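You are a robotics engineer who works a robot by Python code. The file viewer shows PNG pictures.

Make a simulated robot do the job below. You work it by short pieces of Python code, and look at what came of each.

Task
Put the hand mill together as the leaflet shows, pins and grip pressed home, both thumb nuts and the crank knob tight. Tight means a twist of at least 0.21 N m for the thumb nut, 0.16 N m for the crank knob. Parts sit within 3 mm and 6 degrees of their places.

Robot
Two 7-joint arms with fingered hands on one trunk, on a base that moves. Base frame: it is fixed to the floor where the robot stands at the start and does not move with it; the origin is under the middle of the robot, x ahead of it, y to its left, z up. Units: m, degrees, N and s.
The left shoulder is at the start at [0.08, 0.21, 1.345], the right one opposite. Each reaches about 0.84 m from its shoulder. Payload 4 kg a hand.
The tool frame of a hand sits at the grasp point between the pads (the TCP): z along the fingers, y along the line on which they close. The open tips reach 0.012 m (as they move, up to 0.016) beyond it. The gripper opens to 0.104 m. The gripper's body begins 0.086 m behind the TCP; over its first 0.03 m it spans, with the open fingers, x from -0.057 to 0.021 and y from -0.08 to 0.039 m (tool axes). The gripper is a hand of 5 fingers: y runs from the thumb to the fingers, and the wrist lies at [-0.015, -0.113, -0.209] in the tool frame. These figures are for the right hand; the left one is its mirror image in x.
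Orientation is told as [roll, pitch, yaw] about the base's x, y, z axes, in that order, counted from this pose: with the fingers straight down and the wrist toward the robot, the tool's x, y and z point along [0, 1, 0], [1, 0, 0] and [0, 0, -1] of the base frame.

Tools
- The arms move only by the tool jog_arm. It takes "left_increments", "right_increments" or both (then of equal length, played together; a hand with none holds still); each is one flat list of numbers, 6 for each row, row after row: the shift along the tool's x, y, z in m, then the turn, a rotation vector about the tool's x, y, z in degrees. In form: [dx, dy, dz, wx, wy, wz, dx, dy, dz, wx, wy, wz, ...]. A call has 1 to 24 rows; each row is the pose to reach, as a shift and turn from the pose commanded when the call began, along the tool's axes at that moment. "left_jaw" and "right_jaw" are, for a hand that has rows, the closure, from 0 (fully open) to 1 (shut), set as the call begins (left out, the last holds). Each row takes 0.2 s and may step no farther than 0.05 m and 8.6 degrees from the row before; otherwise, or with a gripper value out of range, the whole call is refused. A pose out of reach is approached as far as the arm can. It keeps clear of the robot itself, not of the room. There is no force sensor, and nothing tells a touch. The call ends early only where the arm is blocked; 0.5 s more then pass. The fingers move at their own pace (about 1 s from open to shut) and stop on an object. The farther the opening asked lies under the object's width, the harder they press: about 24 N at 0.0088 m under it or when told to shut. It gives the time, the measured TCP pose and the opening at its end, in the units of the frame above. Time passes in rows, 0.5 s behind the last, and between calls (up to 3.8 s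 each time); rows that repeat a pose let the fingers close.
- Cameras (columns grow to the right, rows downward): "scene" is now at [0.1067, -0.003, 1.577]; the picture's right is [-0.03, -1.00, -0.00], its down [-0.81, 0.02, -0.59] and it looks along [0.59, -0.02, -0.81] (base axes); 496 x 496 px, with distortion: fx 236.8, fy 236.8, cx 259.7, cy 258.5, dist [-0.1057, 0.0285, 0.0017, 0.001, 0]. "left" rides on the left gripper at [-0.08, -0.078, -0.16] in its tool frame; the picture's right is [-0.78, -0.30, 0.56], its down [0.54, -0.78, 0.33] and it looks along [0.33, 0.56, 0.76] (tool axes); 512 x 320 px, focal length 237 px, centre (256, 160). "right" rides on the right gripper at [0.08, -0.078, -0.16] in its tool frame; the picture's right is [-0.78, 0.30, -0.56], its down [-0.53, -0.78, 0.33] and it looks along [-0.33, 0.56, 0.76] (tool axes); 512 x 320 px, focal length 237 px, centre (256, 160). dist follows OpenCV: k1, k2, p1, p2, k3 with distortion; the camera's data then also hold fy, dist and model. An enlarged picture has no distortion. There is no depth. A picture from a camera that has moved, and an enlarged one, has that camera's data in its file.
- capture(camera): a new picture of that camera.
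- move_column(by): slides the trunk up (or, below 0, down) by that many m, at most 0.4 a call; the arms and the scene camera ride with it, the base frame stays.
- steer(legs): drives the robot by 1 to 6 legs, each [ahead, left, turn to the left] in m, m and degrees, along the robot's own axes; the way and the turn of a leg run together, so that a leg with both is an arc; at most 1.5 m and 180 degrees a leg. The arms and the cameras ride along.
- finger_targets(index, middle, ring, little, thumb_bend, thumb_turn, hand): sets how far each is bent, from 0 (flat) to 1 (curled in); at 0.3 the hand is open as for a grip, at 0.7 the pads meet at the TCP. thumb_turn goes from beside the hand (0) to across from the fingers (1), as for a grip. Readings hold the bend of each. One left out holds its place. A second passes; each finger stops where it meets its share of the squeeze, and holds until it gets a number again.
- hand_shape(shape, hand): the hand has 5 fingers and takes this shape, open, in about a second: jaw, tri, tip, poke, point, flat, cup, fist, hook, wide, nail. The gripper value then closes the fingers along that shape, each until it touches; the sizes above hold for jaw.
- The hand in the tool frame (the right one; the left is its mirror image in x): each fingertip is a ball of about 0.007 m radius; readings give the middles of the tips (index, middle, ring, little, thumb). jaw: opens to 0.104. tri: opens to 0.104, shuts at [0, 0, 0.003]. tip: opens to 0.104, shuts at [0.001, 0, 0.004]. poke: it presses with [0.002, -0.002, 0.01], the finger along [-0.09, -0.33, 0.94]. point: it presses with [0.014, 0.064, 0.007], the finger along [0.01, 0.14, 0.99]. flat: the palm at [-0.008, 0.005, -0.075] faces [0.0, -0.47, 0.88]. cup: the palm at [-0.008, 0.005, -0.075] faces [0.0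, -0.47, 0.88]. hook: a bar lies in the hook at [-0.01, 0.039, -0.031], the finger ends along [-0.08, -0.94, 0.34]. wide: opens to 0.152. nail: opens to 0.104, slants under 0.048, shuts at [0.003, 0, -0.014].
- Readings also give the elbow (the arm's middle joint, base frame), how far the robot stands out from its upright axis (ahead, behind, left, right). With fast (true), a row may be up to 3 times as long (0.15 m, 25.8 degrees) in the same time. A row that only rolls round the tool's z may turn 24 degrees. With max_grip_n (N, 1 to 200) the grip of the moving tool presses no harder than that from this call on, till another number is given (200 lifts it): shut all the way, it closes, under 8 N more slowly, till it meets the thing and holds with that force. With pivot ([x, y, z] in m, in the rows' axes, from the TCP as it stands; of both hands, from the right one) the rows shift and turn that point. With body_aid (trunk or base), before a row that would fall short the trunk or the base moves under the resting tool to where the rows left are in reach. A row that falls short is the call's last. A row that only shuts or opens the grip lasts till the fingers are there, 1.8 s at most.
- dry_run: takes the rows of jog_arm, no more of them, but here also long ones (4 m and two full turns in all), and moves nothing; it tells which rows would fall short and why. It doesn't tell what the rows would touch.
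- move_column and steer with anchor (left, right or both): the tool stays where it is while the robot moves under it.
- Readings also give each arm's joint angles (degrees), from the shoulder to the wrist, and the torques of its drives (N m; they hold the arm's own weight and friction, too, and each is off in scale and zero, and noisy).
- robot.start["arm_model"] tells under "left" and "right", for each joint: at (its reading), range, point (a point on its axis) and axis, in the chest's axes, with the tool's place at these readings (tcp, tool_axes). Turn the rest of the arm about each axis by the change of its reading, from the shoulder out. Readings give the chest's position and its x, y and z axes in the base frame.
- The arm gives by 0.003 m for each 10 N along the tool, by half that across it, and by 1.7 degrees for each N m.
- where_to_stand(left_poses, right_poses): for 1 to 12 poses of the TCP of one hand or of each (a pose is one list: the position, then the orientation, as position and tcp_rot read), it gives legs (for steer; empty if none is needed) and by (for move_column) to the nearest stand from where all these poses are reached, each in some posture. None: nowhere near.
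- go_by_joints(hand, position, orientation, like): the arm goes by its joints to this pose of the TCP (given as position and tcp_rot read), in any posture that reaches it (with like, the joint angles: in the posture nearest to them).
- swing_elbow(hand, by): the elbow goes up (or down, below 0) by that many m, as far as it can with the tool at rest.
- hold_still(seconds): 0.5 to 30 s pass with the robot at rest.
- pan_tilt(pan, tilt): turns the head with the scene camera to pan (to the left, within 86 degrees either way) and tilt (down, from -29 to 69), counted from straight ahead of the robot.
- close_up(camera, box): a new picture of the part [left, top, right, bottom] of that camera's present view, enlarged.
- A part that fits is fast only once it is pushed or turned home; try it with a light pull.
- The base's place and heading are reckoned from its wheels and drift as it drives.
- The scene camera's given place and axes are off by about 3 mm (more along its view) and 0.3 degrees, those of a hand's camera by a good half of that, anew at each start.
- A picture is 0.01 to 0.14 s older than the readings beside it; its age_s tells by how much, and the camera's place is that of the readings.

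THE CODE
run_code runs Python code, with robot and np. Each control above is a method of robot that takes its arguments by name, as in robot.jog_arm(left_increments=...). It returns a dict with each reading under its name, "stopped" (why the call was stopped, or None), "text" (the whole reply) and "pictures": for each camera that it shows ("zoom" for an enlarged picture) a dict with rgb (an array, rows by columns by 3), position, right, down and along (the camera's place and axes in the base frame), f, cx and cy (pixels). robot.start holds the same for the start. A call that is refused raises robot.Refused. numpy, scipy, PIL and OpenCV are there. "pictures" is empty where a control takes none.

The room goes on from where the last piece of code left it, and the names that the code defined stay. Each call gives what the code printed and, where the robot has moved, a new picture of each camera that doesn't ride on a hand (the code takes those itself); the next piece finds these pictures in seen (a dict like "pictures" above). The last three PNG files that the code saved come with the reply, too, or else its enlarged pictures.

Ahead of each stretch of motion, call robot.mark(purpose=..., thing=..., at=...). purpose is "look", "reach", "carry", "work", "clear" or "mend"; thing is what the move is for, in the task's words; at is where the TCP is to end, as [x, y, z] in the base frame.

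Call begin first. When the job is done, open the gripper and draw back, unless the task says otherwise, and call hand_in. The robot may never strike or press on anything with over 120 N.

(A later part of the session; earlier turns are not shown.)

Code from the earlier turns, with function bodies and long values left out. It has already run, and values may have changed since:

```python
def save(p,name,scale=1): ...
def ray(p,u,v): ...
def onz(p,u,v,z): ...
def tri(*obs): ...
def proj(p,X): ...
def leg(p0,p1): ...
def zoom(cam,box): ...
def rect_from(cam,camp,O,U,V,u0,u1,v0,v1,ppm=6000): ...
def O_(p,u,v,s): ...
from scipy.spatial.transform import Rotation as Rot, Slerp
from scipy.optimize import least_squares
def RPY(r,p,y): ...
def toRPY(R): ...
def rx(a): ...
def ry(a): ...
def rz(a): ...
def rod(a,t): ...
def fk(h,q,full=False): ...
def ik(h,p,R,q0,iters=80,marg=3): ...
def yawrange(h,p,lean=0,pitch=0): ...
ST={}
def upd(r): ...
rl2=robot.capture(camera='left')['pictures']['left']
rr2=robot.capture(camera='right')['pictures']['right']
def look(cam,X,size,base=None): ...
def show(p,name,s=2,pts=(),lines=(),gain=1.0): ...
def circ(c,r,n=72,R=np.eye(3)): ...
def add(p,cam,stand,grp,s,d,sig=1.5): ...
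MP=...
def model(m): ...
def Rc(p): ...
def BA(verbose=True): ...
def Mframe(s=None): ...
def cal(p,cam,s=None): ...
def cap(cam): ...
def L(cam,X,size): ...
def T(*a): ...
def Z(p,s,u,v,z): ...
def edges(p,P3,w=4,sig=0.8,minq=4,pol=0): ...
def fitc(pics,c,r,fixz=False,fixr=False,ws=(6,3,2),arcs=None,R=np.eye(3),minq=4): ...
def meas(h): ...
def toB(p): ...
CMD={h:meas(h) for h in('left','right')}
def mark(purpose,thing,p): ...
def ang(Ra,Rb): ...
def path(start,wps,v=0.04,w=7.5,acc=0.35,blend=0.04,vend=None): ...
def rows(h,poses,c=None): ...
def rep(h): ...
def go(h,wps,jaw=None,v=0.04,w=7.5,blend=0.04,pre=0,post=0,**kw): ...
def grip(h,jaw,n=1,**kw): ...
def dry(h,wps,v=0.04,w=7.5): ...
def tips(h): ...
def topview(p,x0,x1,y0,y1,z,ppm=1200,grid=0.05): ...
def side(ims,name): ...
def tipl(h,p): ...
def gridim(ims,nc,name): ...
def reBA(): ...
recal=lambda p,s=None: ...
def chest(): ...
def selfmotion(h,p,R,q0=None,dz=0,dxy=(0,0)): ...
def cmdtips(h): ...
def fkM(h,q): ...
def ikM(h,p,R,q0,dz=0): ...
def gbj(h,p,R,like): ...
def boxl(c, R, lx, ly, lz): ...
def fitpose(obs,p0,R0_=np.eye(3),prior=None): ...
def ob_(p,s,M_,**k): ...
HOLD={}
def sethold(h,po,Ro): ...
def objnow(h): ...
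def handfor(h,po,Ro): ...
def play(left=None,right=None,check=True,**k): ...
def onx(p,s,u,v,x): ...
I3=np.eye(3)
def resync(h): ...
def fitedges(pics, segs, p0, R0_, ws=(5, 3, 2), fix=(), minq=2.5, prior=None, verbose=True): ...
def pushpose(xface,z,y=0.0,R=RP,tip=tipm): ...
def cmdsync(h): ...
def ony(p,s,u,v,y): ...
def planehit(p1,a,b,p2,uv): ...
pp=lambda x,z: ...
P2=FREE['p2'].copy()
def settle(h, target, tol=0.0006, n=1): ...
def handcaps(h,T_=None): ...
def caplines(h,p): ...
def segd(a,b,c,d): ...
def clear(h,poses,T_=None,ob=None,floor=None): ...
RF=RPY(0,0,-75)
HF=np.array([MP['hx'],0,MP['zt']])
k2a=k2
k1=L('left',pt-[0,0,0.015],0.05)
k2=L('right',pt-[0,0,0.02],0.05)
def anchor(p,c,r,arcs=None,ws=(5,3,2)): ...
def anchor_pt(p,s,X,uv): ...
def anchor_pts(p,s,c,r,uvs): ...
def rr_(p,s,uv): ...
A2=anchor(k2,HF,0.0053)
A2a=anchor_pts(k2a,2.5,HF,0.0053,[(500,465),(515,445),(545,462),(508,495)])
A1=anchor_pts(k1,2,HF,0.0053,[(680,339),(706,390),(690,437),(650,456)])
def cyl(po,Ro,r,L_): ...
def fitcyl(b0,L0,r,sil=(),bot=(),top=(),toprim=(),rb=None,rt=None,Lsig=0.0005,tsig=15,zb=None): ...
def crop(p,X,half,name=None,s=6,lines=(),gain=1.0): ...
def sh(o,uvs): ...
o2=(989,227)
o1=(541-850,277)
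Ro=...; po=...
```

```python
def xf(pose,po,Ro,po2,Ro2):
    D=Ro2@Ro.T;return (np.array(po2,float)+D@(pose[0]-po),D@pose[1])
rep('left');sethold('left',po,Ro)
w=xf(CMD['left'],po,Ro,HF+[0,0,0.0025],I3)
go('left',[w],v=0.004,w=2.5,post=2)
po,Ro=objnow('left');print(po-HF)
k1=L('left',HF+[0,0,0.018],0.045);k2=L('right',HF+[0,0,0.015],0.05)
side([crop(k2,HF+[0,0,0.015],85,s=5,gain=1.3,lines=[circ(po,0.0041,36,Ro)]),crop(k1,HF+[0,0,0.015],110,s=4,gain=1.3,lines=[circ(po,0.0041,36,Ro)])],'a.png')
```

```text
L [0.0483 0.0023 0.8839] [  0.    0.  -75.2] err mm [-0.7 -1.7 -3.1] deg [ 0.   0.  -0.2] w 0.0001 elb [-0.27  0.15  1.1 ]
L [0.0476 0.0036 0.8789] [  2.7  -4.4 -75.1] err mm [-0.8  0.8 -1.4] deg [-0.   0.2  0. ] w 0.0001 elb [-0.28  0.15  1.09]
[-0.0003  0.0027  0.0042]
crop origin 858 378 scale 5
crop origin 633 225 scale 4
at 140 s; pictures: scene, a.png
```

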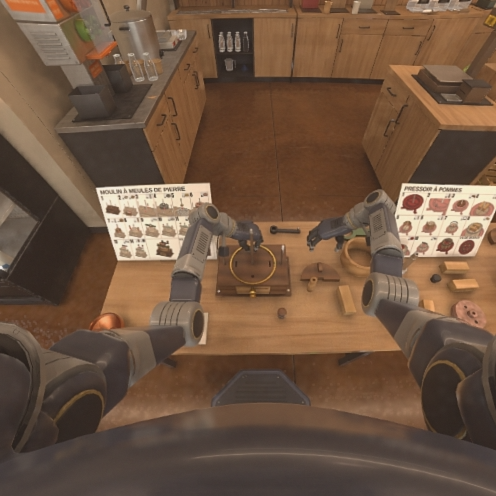

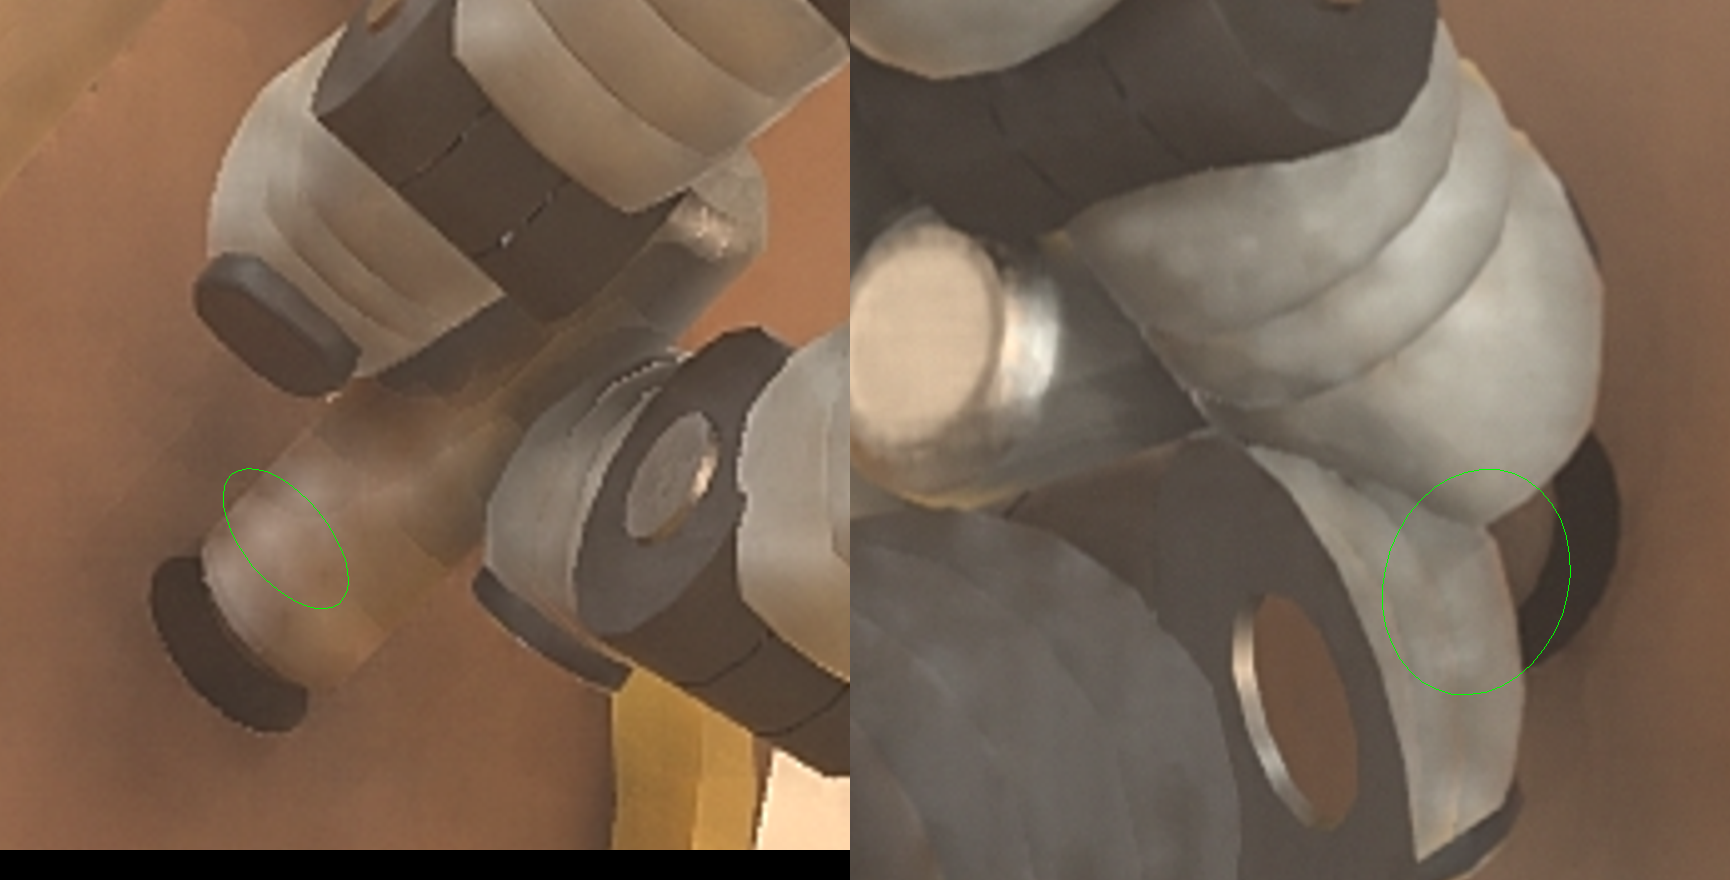

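```python
o2=(858,378);o1=(633-850,225)
A2=anchor_pts(k2,5,HF,0.0052,sh(o2,[(150,600),(185,557),(190,690),(265,731),(305,710)]));A1=anchor_pts(k1,4,HF,0.0052,sh(o1,[(1597,435),(1620,510),(1595,600),(1540,660)]))
po,Ro=fitcyl(HF+[0,0,0.003],0.0318,0.00485,sil=[(A2,5,sh(o2,[(215,527),(300,437),(345,675),(470,553),(700,310),(745,263)]))],
  bot=[(A2,5,sh(o2,[(203,582),(232,642),(290,683)])),(A1,4,sh(o1,[(1556,510),(1545,565),(1525,600)]))],top=[(A1,4,sh(o1,[(918,330)])[0])],toprim=[(A2,5,sh(o2,[(750,155),(767,215)]))],rb=0.0041,rt=0.0036,Lsig=0.001)
print((po-HF)*1000, cmdtips('left').mean(0)-tips('left').mean(0))
```

```text
anchor shift mm [ 0.21 -1.12  0.  ]
anchor shift mm [ 1.04 -0.39  0.  ]
foot [0.0499 0.0005 0.856 ] lean x,y deg [-0.2  0.8] L 0.0319 sd [0.13 0.23 0.12] [0.3 0.5] res [-0.2 -0.4 -0.2  1.2 -0.4 -0.5 -0.  -0.2 -0.3  1.3  0.3 -0.2 -0.1  1.6
  0.   0.  -0.   0.1 -0.   0.1]
[0.519  0.507  2.2369] [ 0.0004 -0.0004  0.0001]
at 140 s; pictures: scene
```

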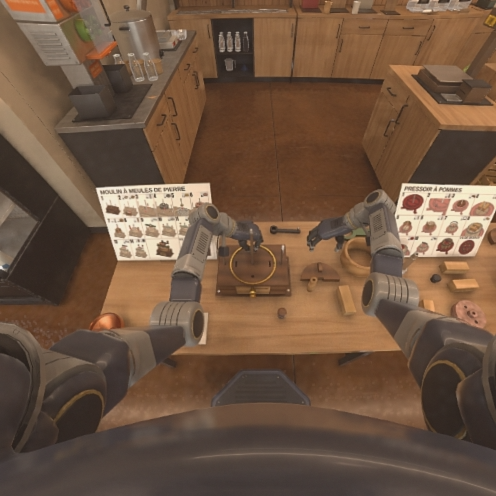

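```python
p_,R_=CMD['left']
mark('work','first pin',p_+[0,0,-0.01])
go('left',[(p_+[-0.0005,-0.0005,-0.001],R_),(p_+[-0.0005,-0.0005,-0.010],R_)],v=0.0025,blend=0.0005,post=1)
print(ST['left_fingertips'],ST['left_joint torques'])
k1=L('left',HF+[0,0,0.018],0.045);k2=L('right',HF+[0,0,0.015],0.05)
side([crop(k2,HF+[0,0,0.015],85,s=4,gain=1.3,lines=[circ(HF+[0,0,z],0.0036,36) for z in(0.024,)]),crop(k1,HF+[0,0,0.015],110,s=3,gain=1.3,lines=[circ(HF+[0,0,z],0.0036,36) for z in(0.024,)])],'a.png')
```

```text
L [0.0496 0.0023 0.8702] [  2.8  -4.5 -75.1] err mm [ 1.7  0.  -0.1] deg [-0.1  0.1  0. ] w 0.0001 elb [-0.28  0.15  1.09]
[[-0.0074, -0.0012, 0.0016], [0.0087, 0.0089, 0.0031], [0.0247, -0.0036, -0.0648], [0.0374, -0.0056, -0.0703], [0.0011, -0.0065, 0.0021]] [0.1, 8.46, 0.5, 2.94, 0.55, 0.24, -0.08]
crop origin 686 297 scale 4
crop origin 477 164 scale 3
at 142 s; pictures: scene, a.png
```

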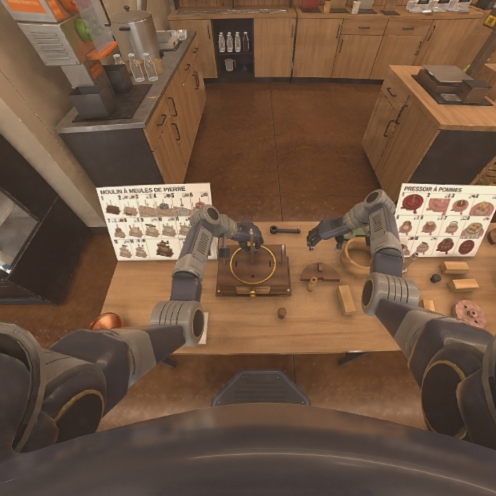

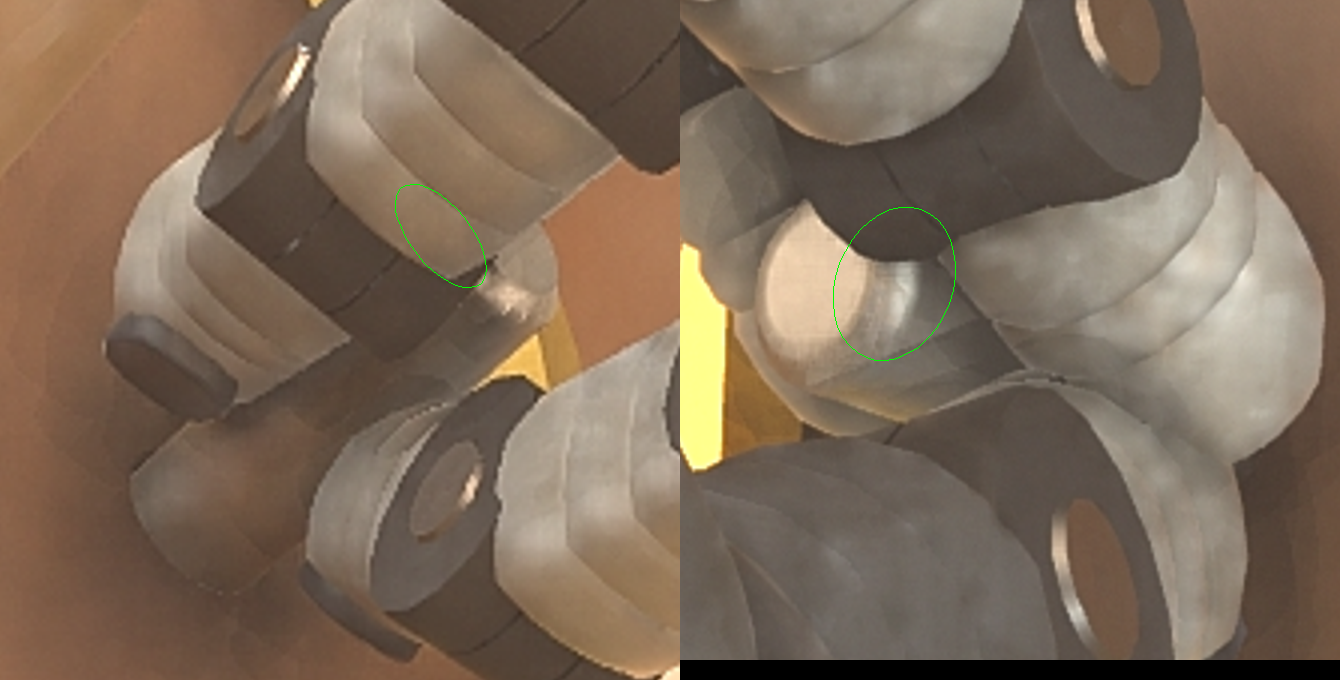

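```python
o2=(686,297);o1=(477-680,164)
A2=dict(k2);A2['position']=k2['position']-[0.0002,-0.0011,0]
A1=k1
po,Ro=fitcyl(HF+[0,0,-0.005],0.0319,0.00485,sil=[(A2,4,sh(o2,[(140,462),(185,424),(255,578),(300,538),(470,388),(535,335)]))],top=[(A1,3,sh(o1,[(810,283)])[0])],toprim=[(A2,4,sh(o2,[(540,228),(557,280)]))],rb=0.0041,rt=0.0036,Lsig=0.0003)
print((po-HF)*1000,(po+Ro@[0,0,0.0319]-HF)*1000)
```

```text
foot [0.0511 0.0035 0.849 ] lean x,y deg [ 2.  -6.3] L 0.0319 sd [0.95 2.8  0.33] [1.7 5.3] res [ 1.2  0.3  1.   0.6 -0.5  0.4  0.1  1.   0.7  0.   0.5  0.   0.1 -0.4]
[ 1.7066  3.495  -4.7921] [ 2.7989  0.0131 26.8985]
at 142 s; pictures: none, as the robot has not moved
```

```python
p_,R_=CMD['left']
go('left',[(p_+[-0.0024,0,0],R_),(p_+[-0.0026,0,-0.003],R_)],v=0.002,blend=0.0005,post=1)
print(ST['left_fingertips'],ST['left_joint torques'])
k2b=L('right',HF+[0,0,0.015],0.05)
grip('left',0.78)
k1=L('left',HF+[0,0,0.012],0.045);k2=L('right',HF+[0,0,0.015],0.05)
ln=[circ(HF+[0,0,z],0.0036,36) for z in(0.024,)]
side([crop(k2b,HF+[0,0,0.015],75,s=3.5,gain=1.3,lines=ln) if 0 else crop(k2b,HF+[0,0,0.015],70,s=4,gain=1.3,lines=ln),crop(k2,HF+[0,0,0.015],70,s=4,gain=1.3,lines=ln),crop(k1,HF+[0,0,0.015],110,s=3,gain=1.3,lines=ln)],'a.png')
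```

```text
L [0.0482 0.006  0.8705] [  3.2  -4.6 -74.9] err mm [3.  3.7 3.2] deg [-0.1 -0.3  0.3] w 0.0001 elb [-0.28  0.15  1.09]
[[-0.0078, 0.0005, 0.002], [0.0089, 0.0009, 0.0005], [0.0247, -0.0036, -0.0648], [0.0374, -0.0056, -0.0703], [-0.0006, -0.0033, 0.0002]] [-1.96, 6.45, -0.35, 2.47, 1.47, -0.81, 0.06]
L [0.0467 0.0045 0.8694] [  3.   -4.1 -75. ] err mm [1.4 2.2 2.1] deg [ 0.3 -0.   0.2] w 0.0253 elb [-0.28  0.15  1.1 ]
crop origin 744 361 scale 4
crop origin 747 359 scale 4
crop origin 404 137 scale 3
at 145 s; pictures: scene, a.png
```

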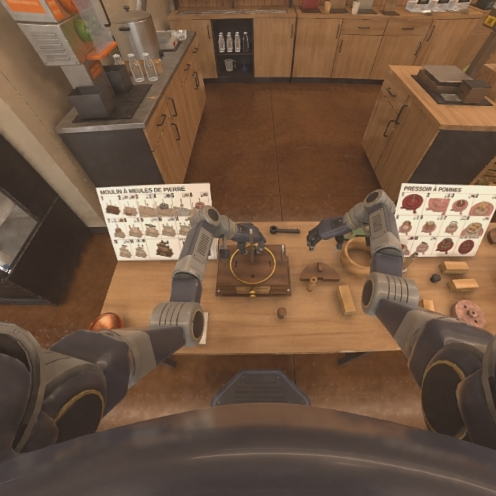

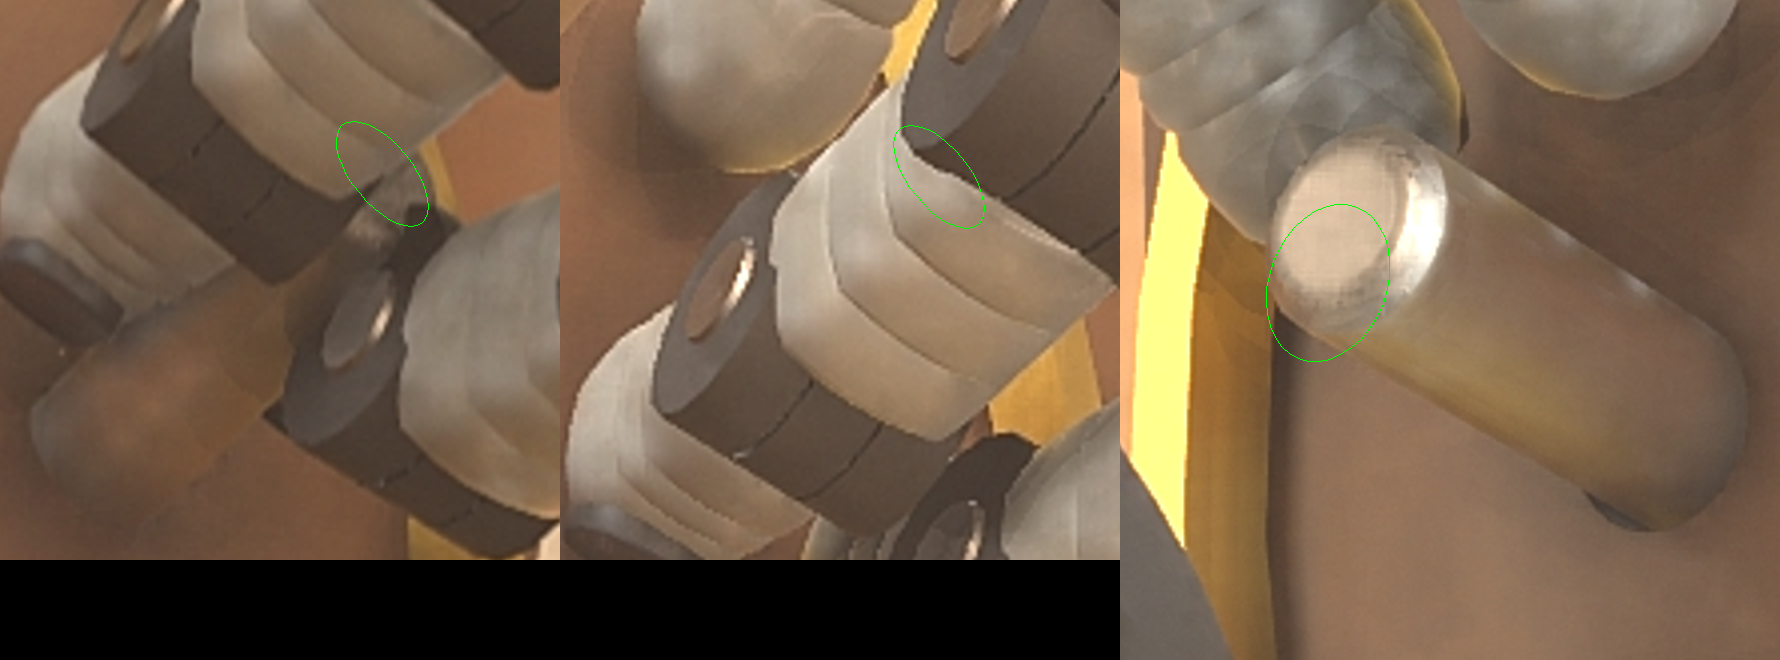

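```python
print(cmdsync('left'))
p_,R_=CMD['left'];RP2=RPY(0,0,0)
g2=np.r_[P2[:2],0.7915]-RP2@[0.0004,0.0025,0]
wp=[(p_+[0,0.001,0.03],R_),([0.05,0.006,0.97],RF),([0.05,0.08,1.005],RF),([-0.03,0.20,1.0],RPY(0,0,-50)),([-0.2,0.275,0.90],RPY(0,0,-8)),(g2+[0,0,0.03],RP2)]
print(clear('left',path(CMD['left'],wp)))
mark('reach','second pin',g2)
go('left',wp,jaw=0.68,post=1)
print(cmdsync('left'),ST['left_joint angles'])
k1=L('left',P2-[0,0.0,0.01],0.05);k2=L('right',HF+[0,0,0.012],0.05);k3=L('scene',HF+[0,0,0.012],0.05)
side([show(k1,None,1.5,pts=[P2]),crop(k2,HF+[0,0,0.012],70,s=4,gain=1.3,lines=ln)],'a.png')
```

```text
[-0.0003 -0.     -0.0015]
{'spindle': (0.0125, 'palm', 0), 'studL': (0.0293, 'wrist', 0), 'studR': (0.0639, 'f0', 0)}
L [-0.2299  0.28    0.8222] [0. 0. 0.] err mm [-0.6  1.3  0.7] deg [0. 0. 0.] w 0.0333 elb [-0.6   0.15  1.09]
[0.0001 0.0002 0.0004] [12.1, -29.7, 18.4, 102.6, 34.9, -44.2, -43.7]
crop origin 753 361 scale 4
at 150 s; pictures: scene, a.png
```

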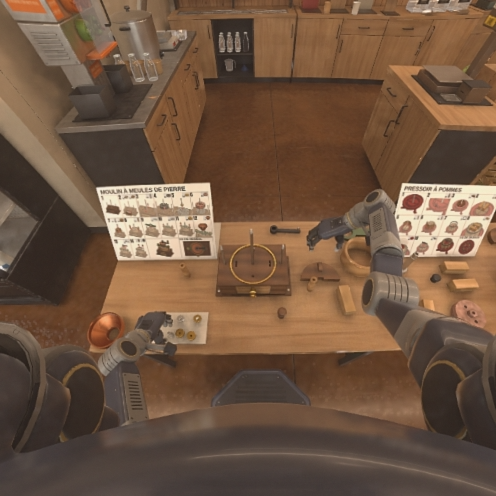

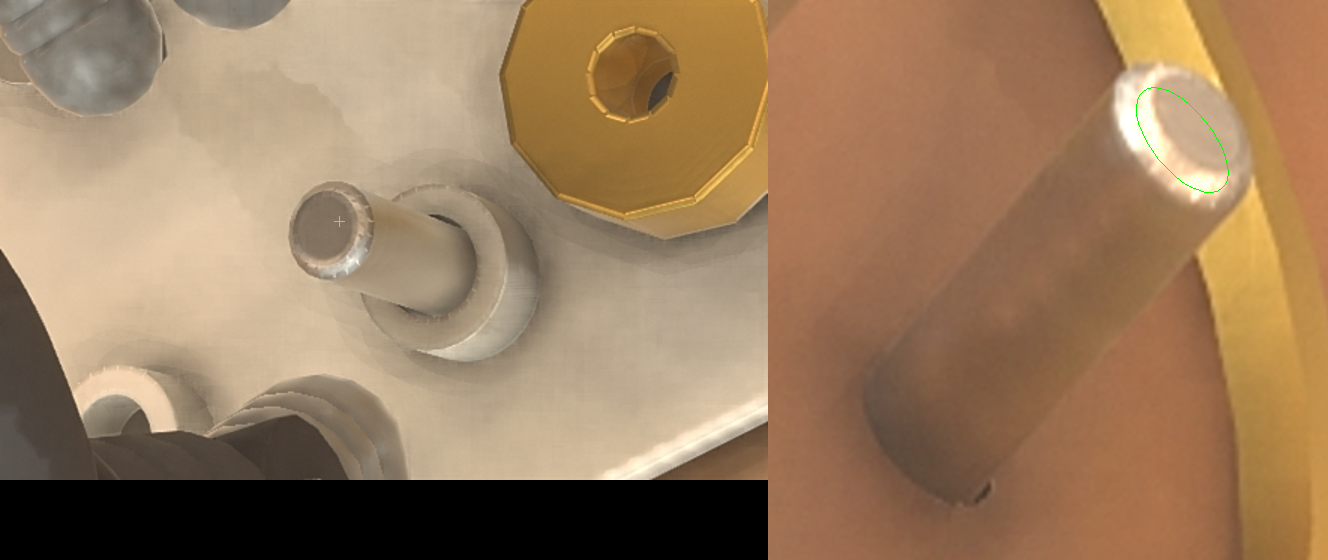

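```python
MOUNT={}
for h in('left','right'):
    acc=[]
    for c_,st_ in ((robot.capture(camera=h)['pictures'][h],ST),):
        p=np.array(st_[h+'_position']);R=RPY(*st_[h+'_tcp_rot']);print(h,R.T@(c_['position']-p),(R.T@Rc(c_)).T.round(4).tolist())
for h,c_ in(('left',rl2),('right',rr2)):
    p,e={'left':([0.7213,-0.2363,1.1522],[0.1,0.1,179.5]),'right':([0.8077,0.1071,1.1153],[0,0.1,179.4])}[h];R=RPY(*e);print(h,R.T@(c_['position']-p),(R.T@Rc(c_)).T.round(4).tolist())
```

```text
left [-0.0797 -0.0772 -0.1584] [[-0.7765, -0.2954, 0.5566], [0.5344, -0.7768, 0.3332], [0.3339, 0.5562, 0.761]]
right [ 0.0809 -0.078  -0.1599] [[-0.7763, 0.2948, -0.5572], [-0.5337, -0.7777, 0.3321], [-0.3354, 0.5552, 0.7611]]
left [-0.0792 -0.0771 -0.1577] [[-0.7749, -0.2986, 0.5571], [0.5371, -0.7758, 0.3312], [0.3333, 0.5559, 0.7615]]
right [ 0.0811 -0.0772 -0.1597] [[-0.7777, 0.2961, -0.5546], [-0.5333, -0.7778, 0.3325], [-0.3329, 0.5543, 0.7628]]
at 150 s; pictures: none, as the robot has not moved
```

```python
P2m=Z(k1,1.5,325,227,0.7953);print(P2m,P2)
P2m=(2*P2m+P2)/3
g2=np.r_[P2m[:2],0.7915]-RP2@[0.0004,0.0025,0]
e=meas('left')[0]-CMD['left'][0]
go('left',[(g2-0.5*e*[1,1,0],RP2)],v=0.012,post=1)
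print((meas('left')[0]-g2)*1000)
settle('left',g2,0.001)
grip('left',1.0,max_grip_n=8)
print(ST['left_fingertips'])
k1=L('left',P2-[0,0,0.012],0.05)
show(k1,'a.png',1.5,pts=[P2m])
```

```text
[-0.2266  0.2808  0.7953] [-0.2269  0.2791  0.7953]
L [-0.2288  0.2786  0.7909] [0. 0. 0.] err mm [-0.  -0.7 -0.6] deg [0. 0. 0.] w 0.0333 elb [-0.6   0.15  1.09]
[ 0.3112 -1.2304 -0.6   ]
L [-0.2296  0.2813  0.7921] [ 0.   0.  -0.1] err mm [-0.5  0.8  0. ] deg [ 0.   0.  -0.1] w 0.0333 elb [-0.59  0.15  1.09]
L [-0.2294  0.2815  0.792 ] [0. 0. 0.] err mm [-0.3  1.  -0.1] deg [0. 0. 0.] w 0.0031 elb [-0.59  0.15  1.09]
[[-0.0091, 0.0058, 0.0033], [0.0087, 0.0026, 0.0022], [0.0249, -0.0074, -0.0568], [0.0357, -0.0081, -0.0626], [-0.0002, -0.0106, 0.0011]]
at 153 s; pictures: scene, a.png
```

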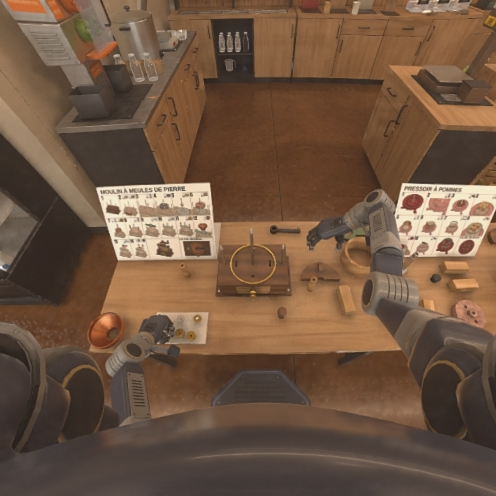

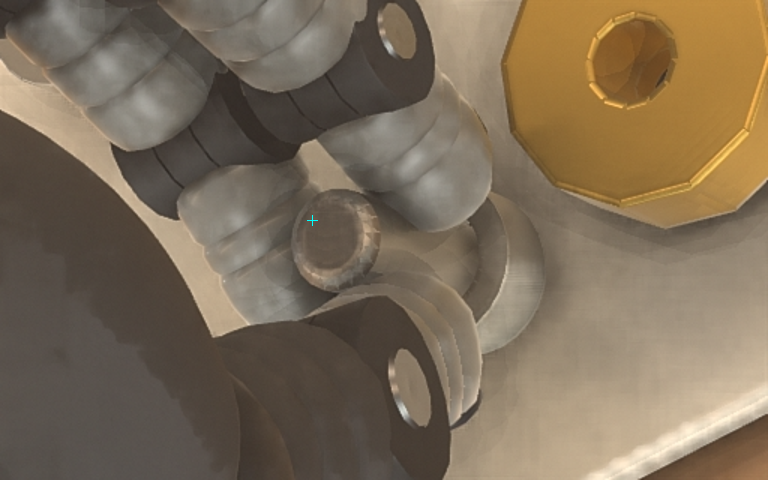

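```python
HN=np.array([-MP['hx'],0,MP['zt']]);p_,R_=CMD['left'];sethold('left',np.r_[Z(k1,1.5,330,236,0.7953)[:2],0.7634],I3);print(HOLD['left'][0])
for y in(35,45,55): print(y,clear('left',[handfor('left',HN+[0,0,-0.008],rz(y))]))
w=handfor('left',HN+[0,0,0.005],rz(48))
wp=[(p_+[0,0,0.03],R_),([-0.2,0.2,0.90],RPY(0,0,10)),([-0.10,0.02,0.93],RPY(0,0,42)),(w[0]+[-0.004,0,0.025],w[1]),w]
print(clear('left',path(CMD['left'],wp)))
mark('carry','second pin',w[0])
ps=path(CMD['left'],[wp[0]],v=0.012);ps+=path(ps[-1],wp[1:],blend=0.02)
play(left=ps+[ps[-1]])
print(ST['left_fingertips'],ST['left_joint angles'])
po,Ro=objnow('left');print((po-HN)*1000)
k1=L('left',HN+[0,0,0.018],0.045);k2=L('right',HN+[0,0,0.018],0.05)
side([crop(k2,HN+[0,0,0.018],85,s=5,gain=1.3),crop(k1,HN+[0,0,0.018],130,s=3,gain=1.3)],'a.png')
```

```text
[-0.0025  0.0004  0.0286]
35 {'spindle': (0.0094, 'palm', 0), 'studL': (0.0561, 'f3', 0), 'studR': (0.084, 'cam', 0)}
45 {'spindle': (0.0112, 'palm', 0), 'studL': (0.0606, 'f1', 0), 'studR': (0.0724, 'cam', 0)}
55 {'spindle': (0.014, 'palm', 0), 'studL': (0.0613, 'f1', 0), 'studR': (0.0631, 'cam', 0)}
{'spindle': (0.012, 'palm', 13), 'studL': (0.0606, 'f1', 13), 'studR': (0.0807, 'cam', 13)}
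L [-0.0493 -0.0006  0.8874] [ 0.1  0.2 48.2] err mm [ 2.3 -2.   0. ] deg [-0.1  0.2  0.2] w 0.0 elb [-0.43  0.    1.11]
[[-0.0092, 0.0059, 0.0048], [0.0091, -0.0004, 0.0029], [0.0256, -0.0038, -0.0643], [0.037, -0.004, -0.0711], [0.0009, -0.0093, 0.0019]] [100.0, -39.1, -107.9, 69.7, -72.1, -71.3, 72.8]
[ 2.2114 -2.043   5.0264]
crop origin 855 -427 scale 5
crop origin 375 91 scale 3
at 158 s; pictures: scene, a.png
```

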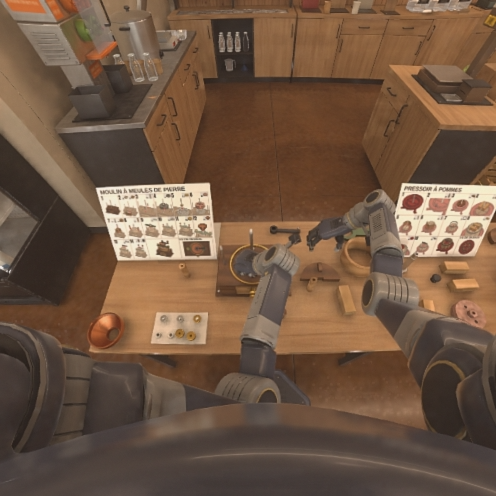

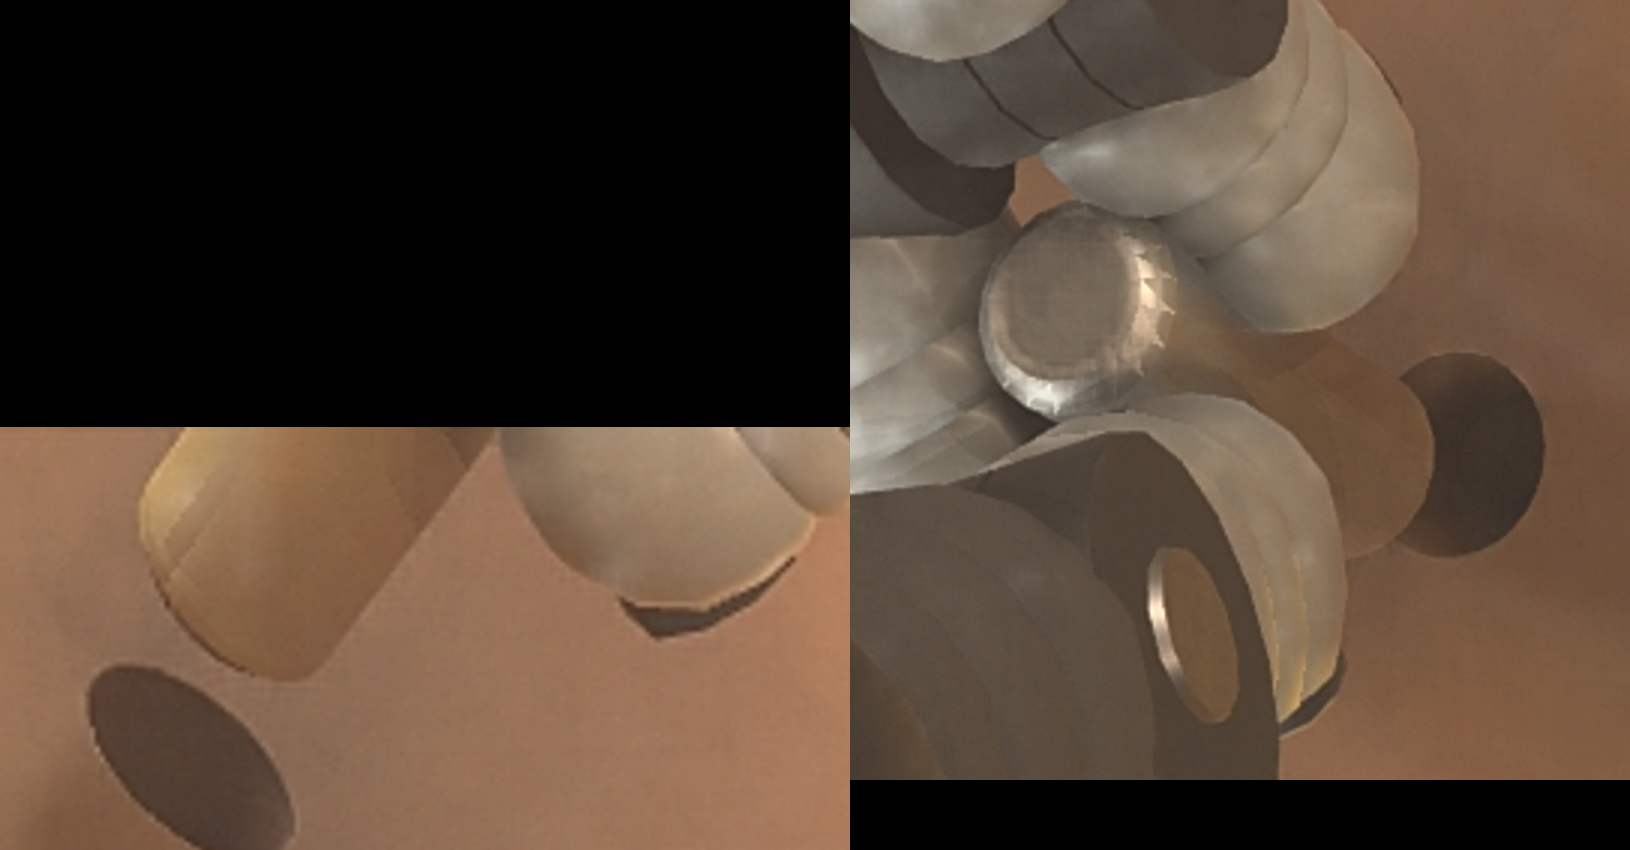

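```python
o2=(855,-427);o1=(375-850,91)
A2=anchor(k2,HN,0.0052);A1=anchor_pts(k1,3,HN,0.0052,sh(o1,[(1460,352),(1525,380),(1544,450),(1520,520),(1450,556)]))
po,Ro=fitcyl(HN+[0,0,0.005],0.0319,0.00485,sil=[(A2,5,sh(o2,[(150,477),(182,432),(325,662),(410,548),(490,443)])),(A1,3,sh(o1,[(1350,345),(1385,368)]))],
  bot=[(A2,5,sh(o2,[(142,545),(180,622),(245,673)])),(A1,3,sh(o1,[(1434,450),(1425,500),(1390,542),(1420,400)]))],top=[(A1,3,sh(o1,[(1062,302)])[0])],rb=0.0043,rt=0.0036,Lsig=0.0003)
print((po-HN)*1000)
```

```text
anchor shift mm [-1.38 -1.93  0.  ] 0.1 121
anchor shift mm [ 0.77 -1.98  0.  ]
foot [-0.0517  0.001   0.8607] lean x,y deg [ 5.1 -3.4] L 0.0319 sd [0.08 0.23 0.21] [0.4 0.6] res [ 1.4  1.1  0.3  0.7  1.5  0.4 -0.1  0.3 -0.  -0.1 -0.6 -0.5  0.6  1.5
  0.5 -0.  -0.  -0.   0.3 -0.2]
[-2.2512  0.9947  6.902 ]
at 158 s; pictures: none, as the robot has not moved
```

```python
w=xf(CMD['left'],po,Ro,HN+[0,0,0.0022],I3);print(clear('left',[w]))
go('left',[w],v=0.004,w=2.5,post=2)
k1=L('left',HN+[0,0,0.018],0.045);k2=L('right',HN+[0,0,0.018],0.05)
side([crop(k2,HN+[0,0,0.008],70,s=5,gain=1.3),crop(k1,HN+[0,0,0.018],130,s=3,gain=1.3)],'a.png')
```

```text
{'spindle': (0.0205, 'f0', 0), 'studL': (0.0633, 'f1', 0), 'studR': (0.0881, 'cam', 0)}
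L [-0.0516  0.0013  0.8819] [-6.  -0.7 48.3] err mm [ 0.1 -0.7 -0.6] deg [-0.1  0.2  0.3] w 0.0 elb [-0.45  0.02  1.1 ]
crop origin 818 -160 scale 5
crop origin 376 92 scale 3
at 160 s; pictures: scene, a.png
```

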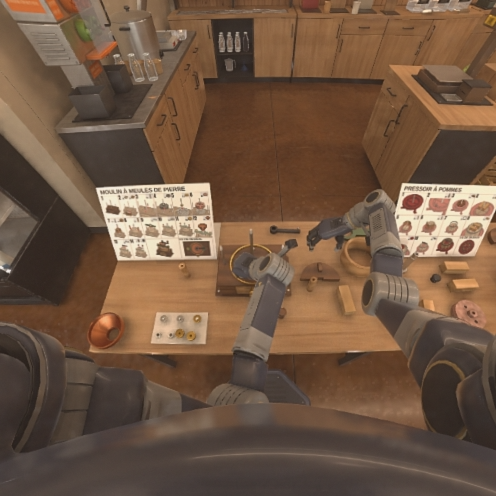

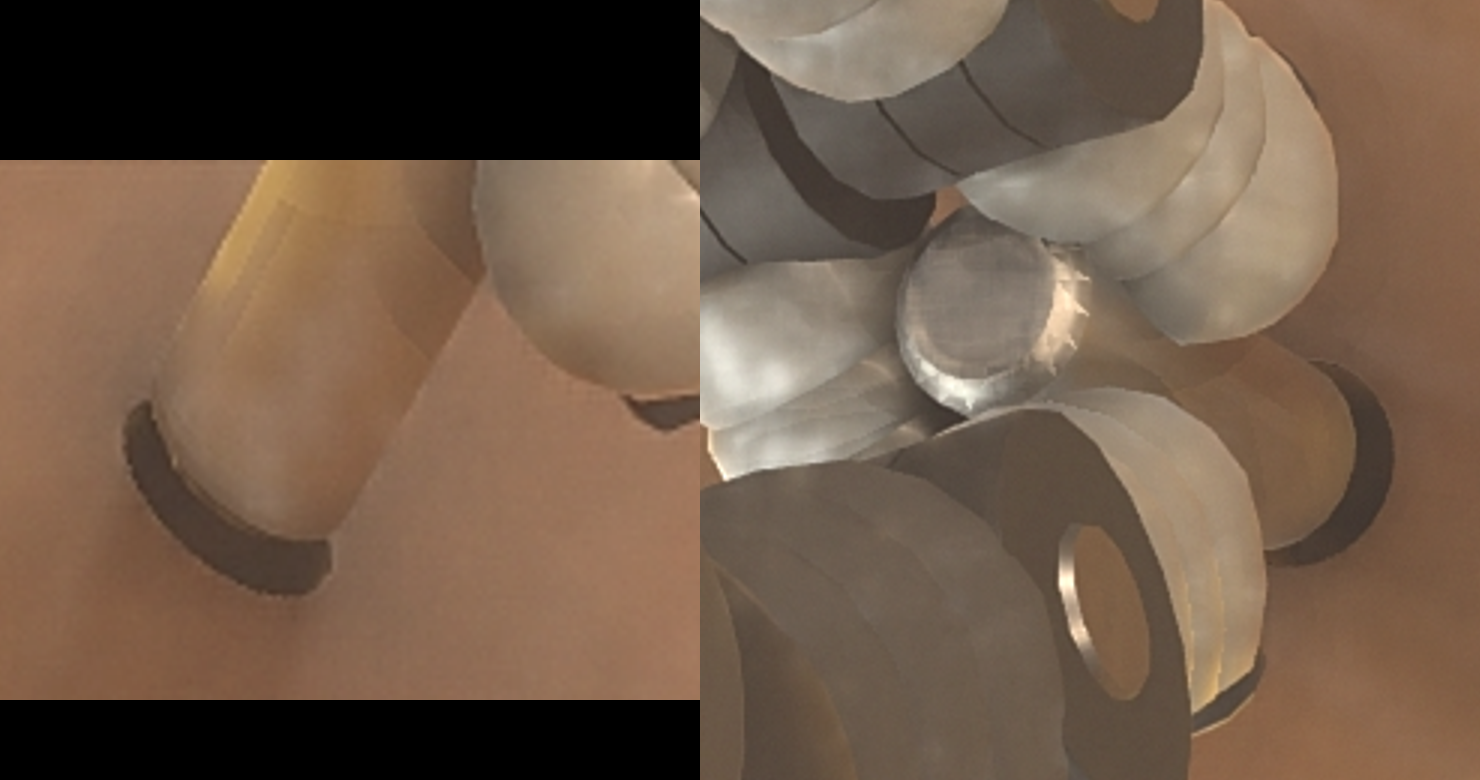

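```python
o2=(818,-160);o1=(376-700,92)
A2=anchor_pts(k2,5,HN,0.0052,sh(o2,[(124,440),(150,402),(175,540),(280,596),(332,560)]));A1=anchor_pts(k1,3,HN,0.0052,sh(o1,[(1320,361),(1375,390),(1393,455),(1365,530),(1300,565)]))
po,Ro=fitcyl(HN+[0,0,0.002],0.0319,0.00485,sil=[(A2,5,sh(o2,[(262,165),(170,350),(345,515),(470,292)])),(A1,3,sh(o1,[(1270,340),(1300,357)]))],
  bot=[(A2,5,sh(o2,[(155,420),(195,492),(270,535)])),(A1,3,sh(o1,[(1356,445),(1343,497),(1305,538),(1340,388)]))],top=[(A1,3,sh(o1,[(985,295)])[0])],rb=0.0043,rt=0.0036,Lsig=0.0003)
e=po-HN;print(e*1000)
assert np.linalg.norm(e[:2])<0.0015
c=CMD['left']
mark('work','second pin',c[0]-[0,0,0.009])
go('left',[xf(c,po,Ro,HN+[0,0,0.001],I3),xf(c,po,Ro,HN+[0,0,-0.008],I3)],v=0.0025,blend=0.0005,post=1)
print(ST['left_fingertips'])
k1=L('left',HN+[0,0,0.018],0.045);k2=L('right',HN+[0,0,0.018],0.05)
ln=[circ(HN+[0,0,z],0.0036,36) for z in(0.024,)]
side([crop(k2,HN+[0,0,0.008],70,s=4,gain=1.3,lines=ln),crop(k1,HN+[0,0,0.018],130,s=2,gain=1.3,lines=ln)],'a.png')
```

```text
anchor shift mm [-1.28 -2.05  0.  ]
anchor shift mm [ 1.78 -2.36  0.  ]
foot [-0.0497  0.0003  0.8555] lean x,y deg [-0.5 -0. ] L 0.0319 sd [0.08 0.21 0.23] [0.4 0.5] res [ 1.1 -0.7  0.2 -0.5 -0.2  0.1  0.1  0.6 -0.7 -0.3 -0.6  0.7  2.3 -0.6
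  0.  -0.   0.  -0.  -0. ]
[-0.3255  0.2709  1.7176]
L [-0.0496 -0.0006  0.8785] [-6.  -0.8 48. ] err mm [ 1.6 -2.3  5.7] deg [ 0.  -0.4 -0. ] w 0.0 elb [-0.44  0.02  1.1 ]
[[-0.0088, 0.0041, 0.0052], [0.0097, -0.003, 0.0012], [0.0256, -0.0038, -0.0643], [0.037, -0.004, -0.0711], [0.0012, -0.009, 0.0037]]
crop origin 661 -105 scale 4
crop origin 251 58 scale 2
at 162 s; pictures: scene, a.png
```

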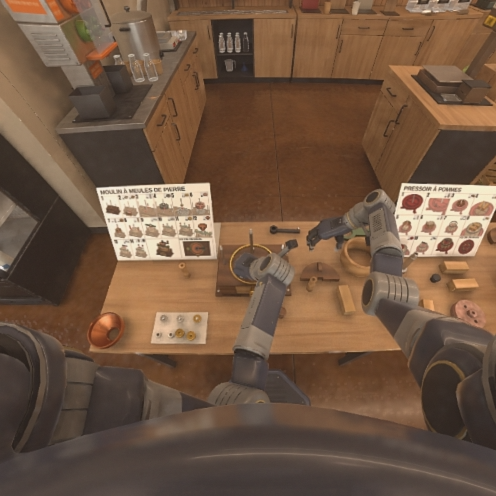

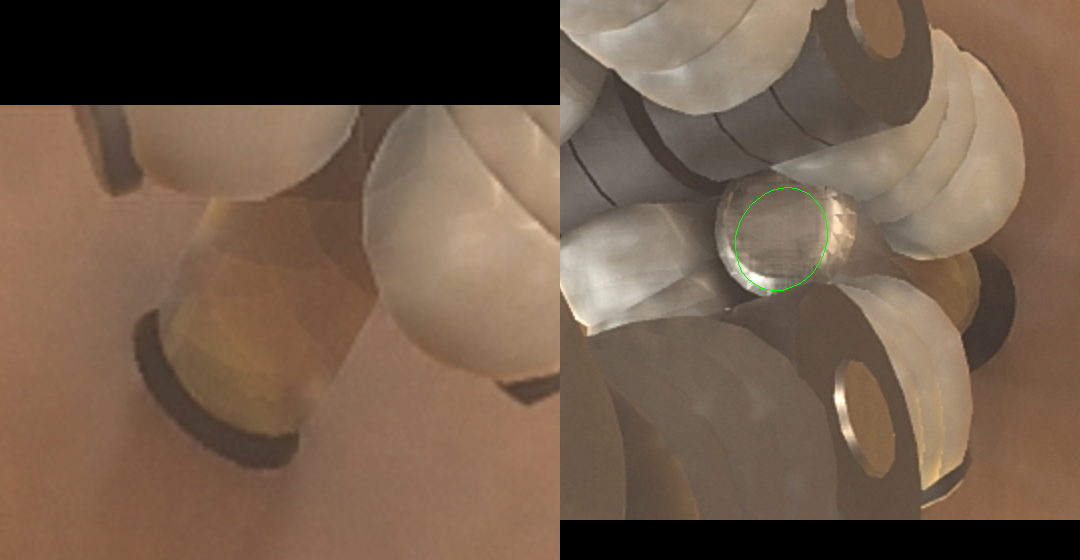

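```python
o2=(661,-105);o1=(251-560,58)
A2=anchor_pts(k2,4,HN,0.0052,sh(o2,[(135,350),(158,310),(175,425),(260,468),(298,445)]));A1=anchor_pts(k1,2,HN,0.0052,sh(o1,[(985,245),(1015,300),(1003,345),(975,370)]))
for zb in(None,(HN[2],0.0001)):
  po,Ro=fitcyl(HN+[0,0,0.002],0.0319,0.00485,sil=[(A2,4,sh(o2,[(208,205),(165,300),(315,412),(370,310)]))],
  bot=[(A2,4,sh(o2,[(163,345),(200,400),(265,432)])),(A1,2,sh(o1,[(979,285),(972,318),(965,255)]))],top=[(A1,2,sh(o1,[(782,225)])[0])],rb=0.0043,rt=0.0036,Lsig=0.0003,zb=zb)
  print((po-HN)*1000,(po+Ro@[0,0,0.0319]-HN)*1000)
print(ST['left_joint torques'])
```

```text
anchor shift mm [0.01 0.84 0.  ]
anchor shift mm [ 1.51 -1.5   0.  ]
foot [-0.0492  0.0024  0.8545] lean x,y deg [-2.  -9.9] L 0.0319 sd [0.09 0.22 0.24] [0.3 0.4] res [ 0.7 -0.5  0.3  0.4  0.8 -0.5  0.1  0.3  0.  -0.7 -0.   0.   0.  -0.
 -0.1 -0.7]
[0.163  2.363  0.6932] [-0.9599 -3.0813 32.1051]
foot [-0.0492  0.0028  0.8538] lean x,y deg [-2.1 -9.9] L 0.0319 sd [0.09 0.17 0.13] [0.3 0.5] res [ 0.8 -0.4  0.3  0.4 -0.1 -2.6 -1.4  0.7  0.5 -0.5 -0.1  0.1  0.1 -0.1
 -0.1 -0.7  0.7]
[0.1909 2.7696 0.0707] [-0.9372 -2.6738 31.4826]
[0.79, -3.59, 0.64, 0.87, 0.04, -0.8, -0.27]
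at 162 s; pictures: none, as the robot has not moved
```

```python
c=CMD['left'];c2=(c[0]+[0,0,0.0052],c[1])   # where the hand really is, loaded
po=HN+[0.0002,0.0026,0.0002]
w0=(c2[0]+[0,0,0.003],c[1]);w=xf(c2,po,Ro,HN+[0,0,0.003],I3);print(toRPY(w[1]),clear('left',[w]))
mark('mend','second pin',w[0])
go('left',[w0,w],v=0.004,w=3,blend=0.001,post=1)
print(ST['left_fingertips'])
k1=L('left',HN+[0,0,0.018],0.045);k2=L('right',HN+[0,0,0.018],0.05)
side([crop(k2,HN+[0,0,0.008],70,s=5,gain=1.3),crop(k1,HN+[0,0,0.018],130,s=3,gain=1.3)],'a.png')
```

```text
[-10.8185   8.1009  47.7442] {'spindle': (0.022, 'f0', 0), 'studL': (0.0506, 'palm', 0), 'studR': (0.0932, 'thumb', 0)}
L [-0.0506  0.0039  0.8805] [-10.9   8.   47.7] err mm [-0.2  0.7 -0.1] deg [ 0.  -0.1  0. ] w 0.0 elb [-0.45  0.02  1.09]
[[-0.0088, 0.0041, 0.0052], [0.0097, -0.003, 0.0012], [0.0256, -0.0038, -0.0643], [0.037, -0.004, -0.0711], [0.0007, -0.0094, 0.0022]]
crop origin 823 -135 scale 5
crop origin 384 90 scale 3
at 164 s; pictures: scene, a.png
```

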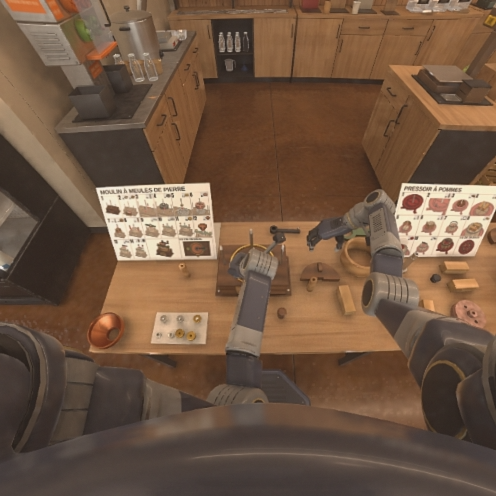

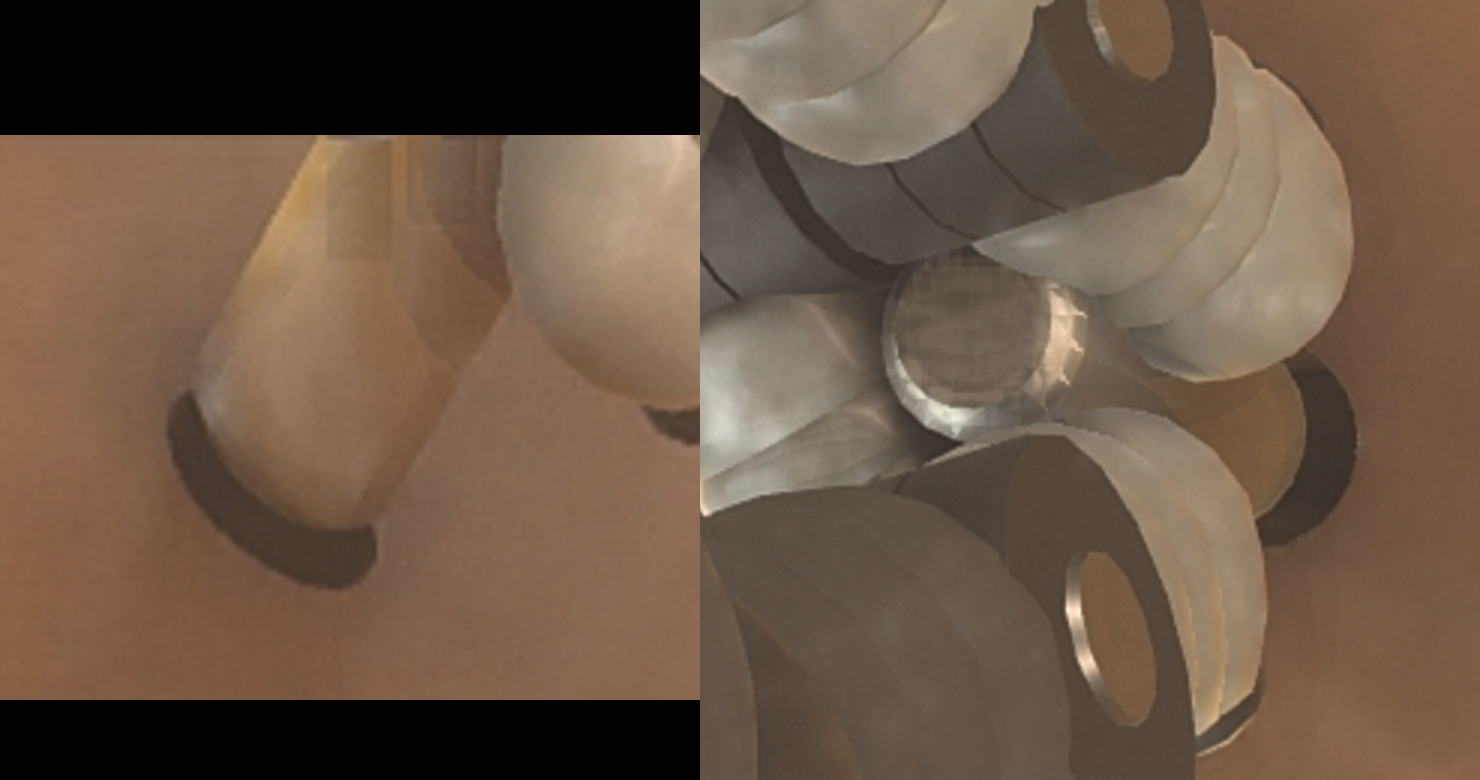

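```python
o2=(823,-135);o1=(384-700,90)
A2=anchor_pts(k2,5,HN,0.0052,sh(o2,[(167,430),(190,390),(222,535),(330,589),(376,548)]));A1=anchor_pts(k1,3,HN,0.0052,sh(o1,[(1310,352),(1345,390),(1357,440),(1335,505),(1275,545)]))
po,Ro=fitcyl(HN+[0,0,0.002],0.0319,0.00485,sil=[(A2,5,sh(o2,[(312,145),(215,330),(385,505),(500,315)]))],
  bot=[(A2,5,sh(o2,[(200,412),(240,482),(315,526)])),(A1,3,sh(o1,[(1306,425),(1296,475),(1265,512),(1288,372)]))],top=[(A1,3,sh(o1,[(972,328)])[0])],rb=0.0043,rt=0.0036,Lsig=0.0003)
e=po-HN;print(e*1000)
c=CMD['left']
go('left',[xf(c,po,Ro,HN+[0,-0.0002,0.0015],Ro),xf(c,po,Ro,HN+[0,-0.0002,-0.0012],Ro)],v=0.002,blend=0.0003,post=1)
k1=L('left',HN+[0,0,0.018],0.045);k2=L('right',HN+[0,0,0.018],0.05)
side([crop(k2,HN+[0,0,0.008],70,s=5,gain=1.3),crop(k1,HN+[0,0,0.018],130,s=3,gain=1.3)],'a.png')
```

```text
anchor shift mm [0.04 0.78 0.  ]
anchor shift mm [ 1.13 -2.54  0.  ]
foot [-0.0498  0.0013  0.8547] lean x,y deg [-0.8  3.5] L 0.0319 sd [0.09 0.15 0.17] [0.3 0.5] res [ 0.7  0.1 -0.4  1.3 -0.5  0.6 -0.4 -0.4 -0.3  0.5  1.   0.  -0.  -0.
  0.  -0.1  0.2]
[-0.3509  1.275   0.9475]
L [-0.0507  0.0022  0.8781] [-10.9   8.   47.8] err mm [-0.6  0.4 -0.4] deg [ 0.  -0.1  0.1] w 0.0 elb [-0.44  0.02  1.1 ]
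crop origin 823 -139 scale 5
crop origin 382 91 scale 3
at 165 s; pictures: scene, a.png
```

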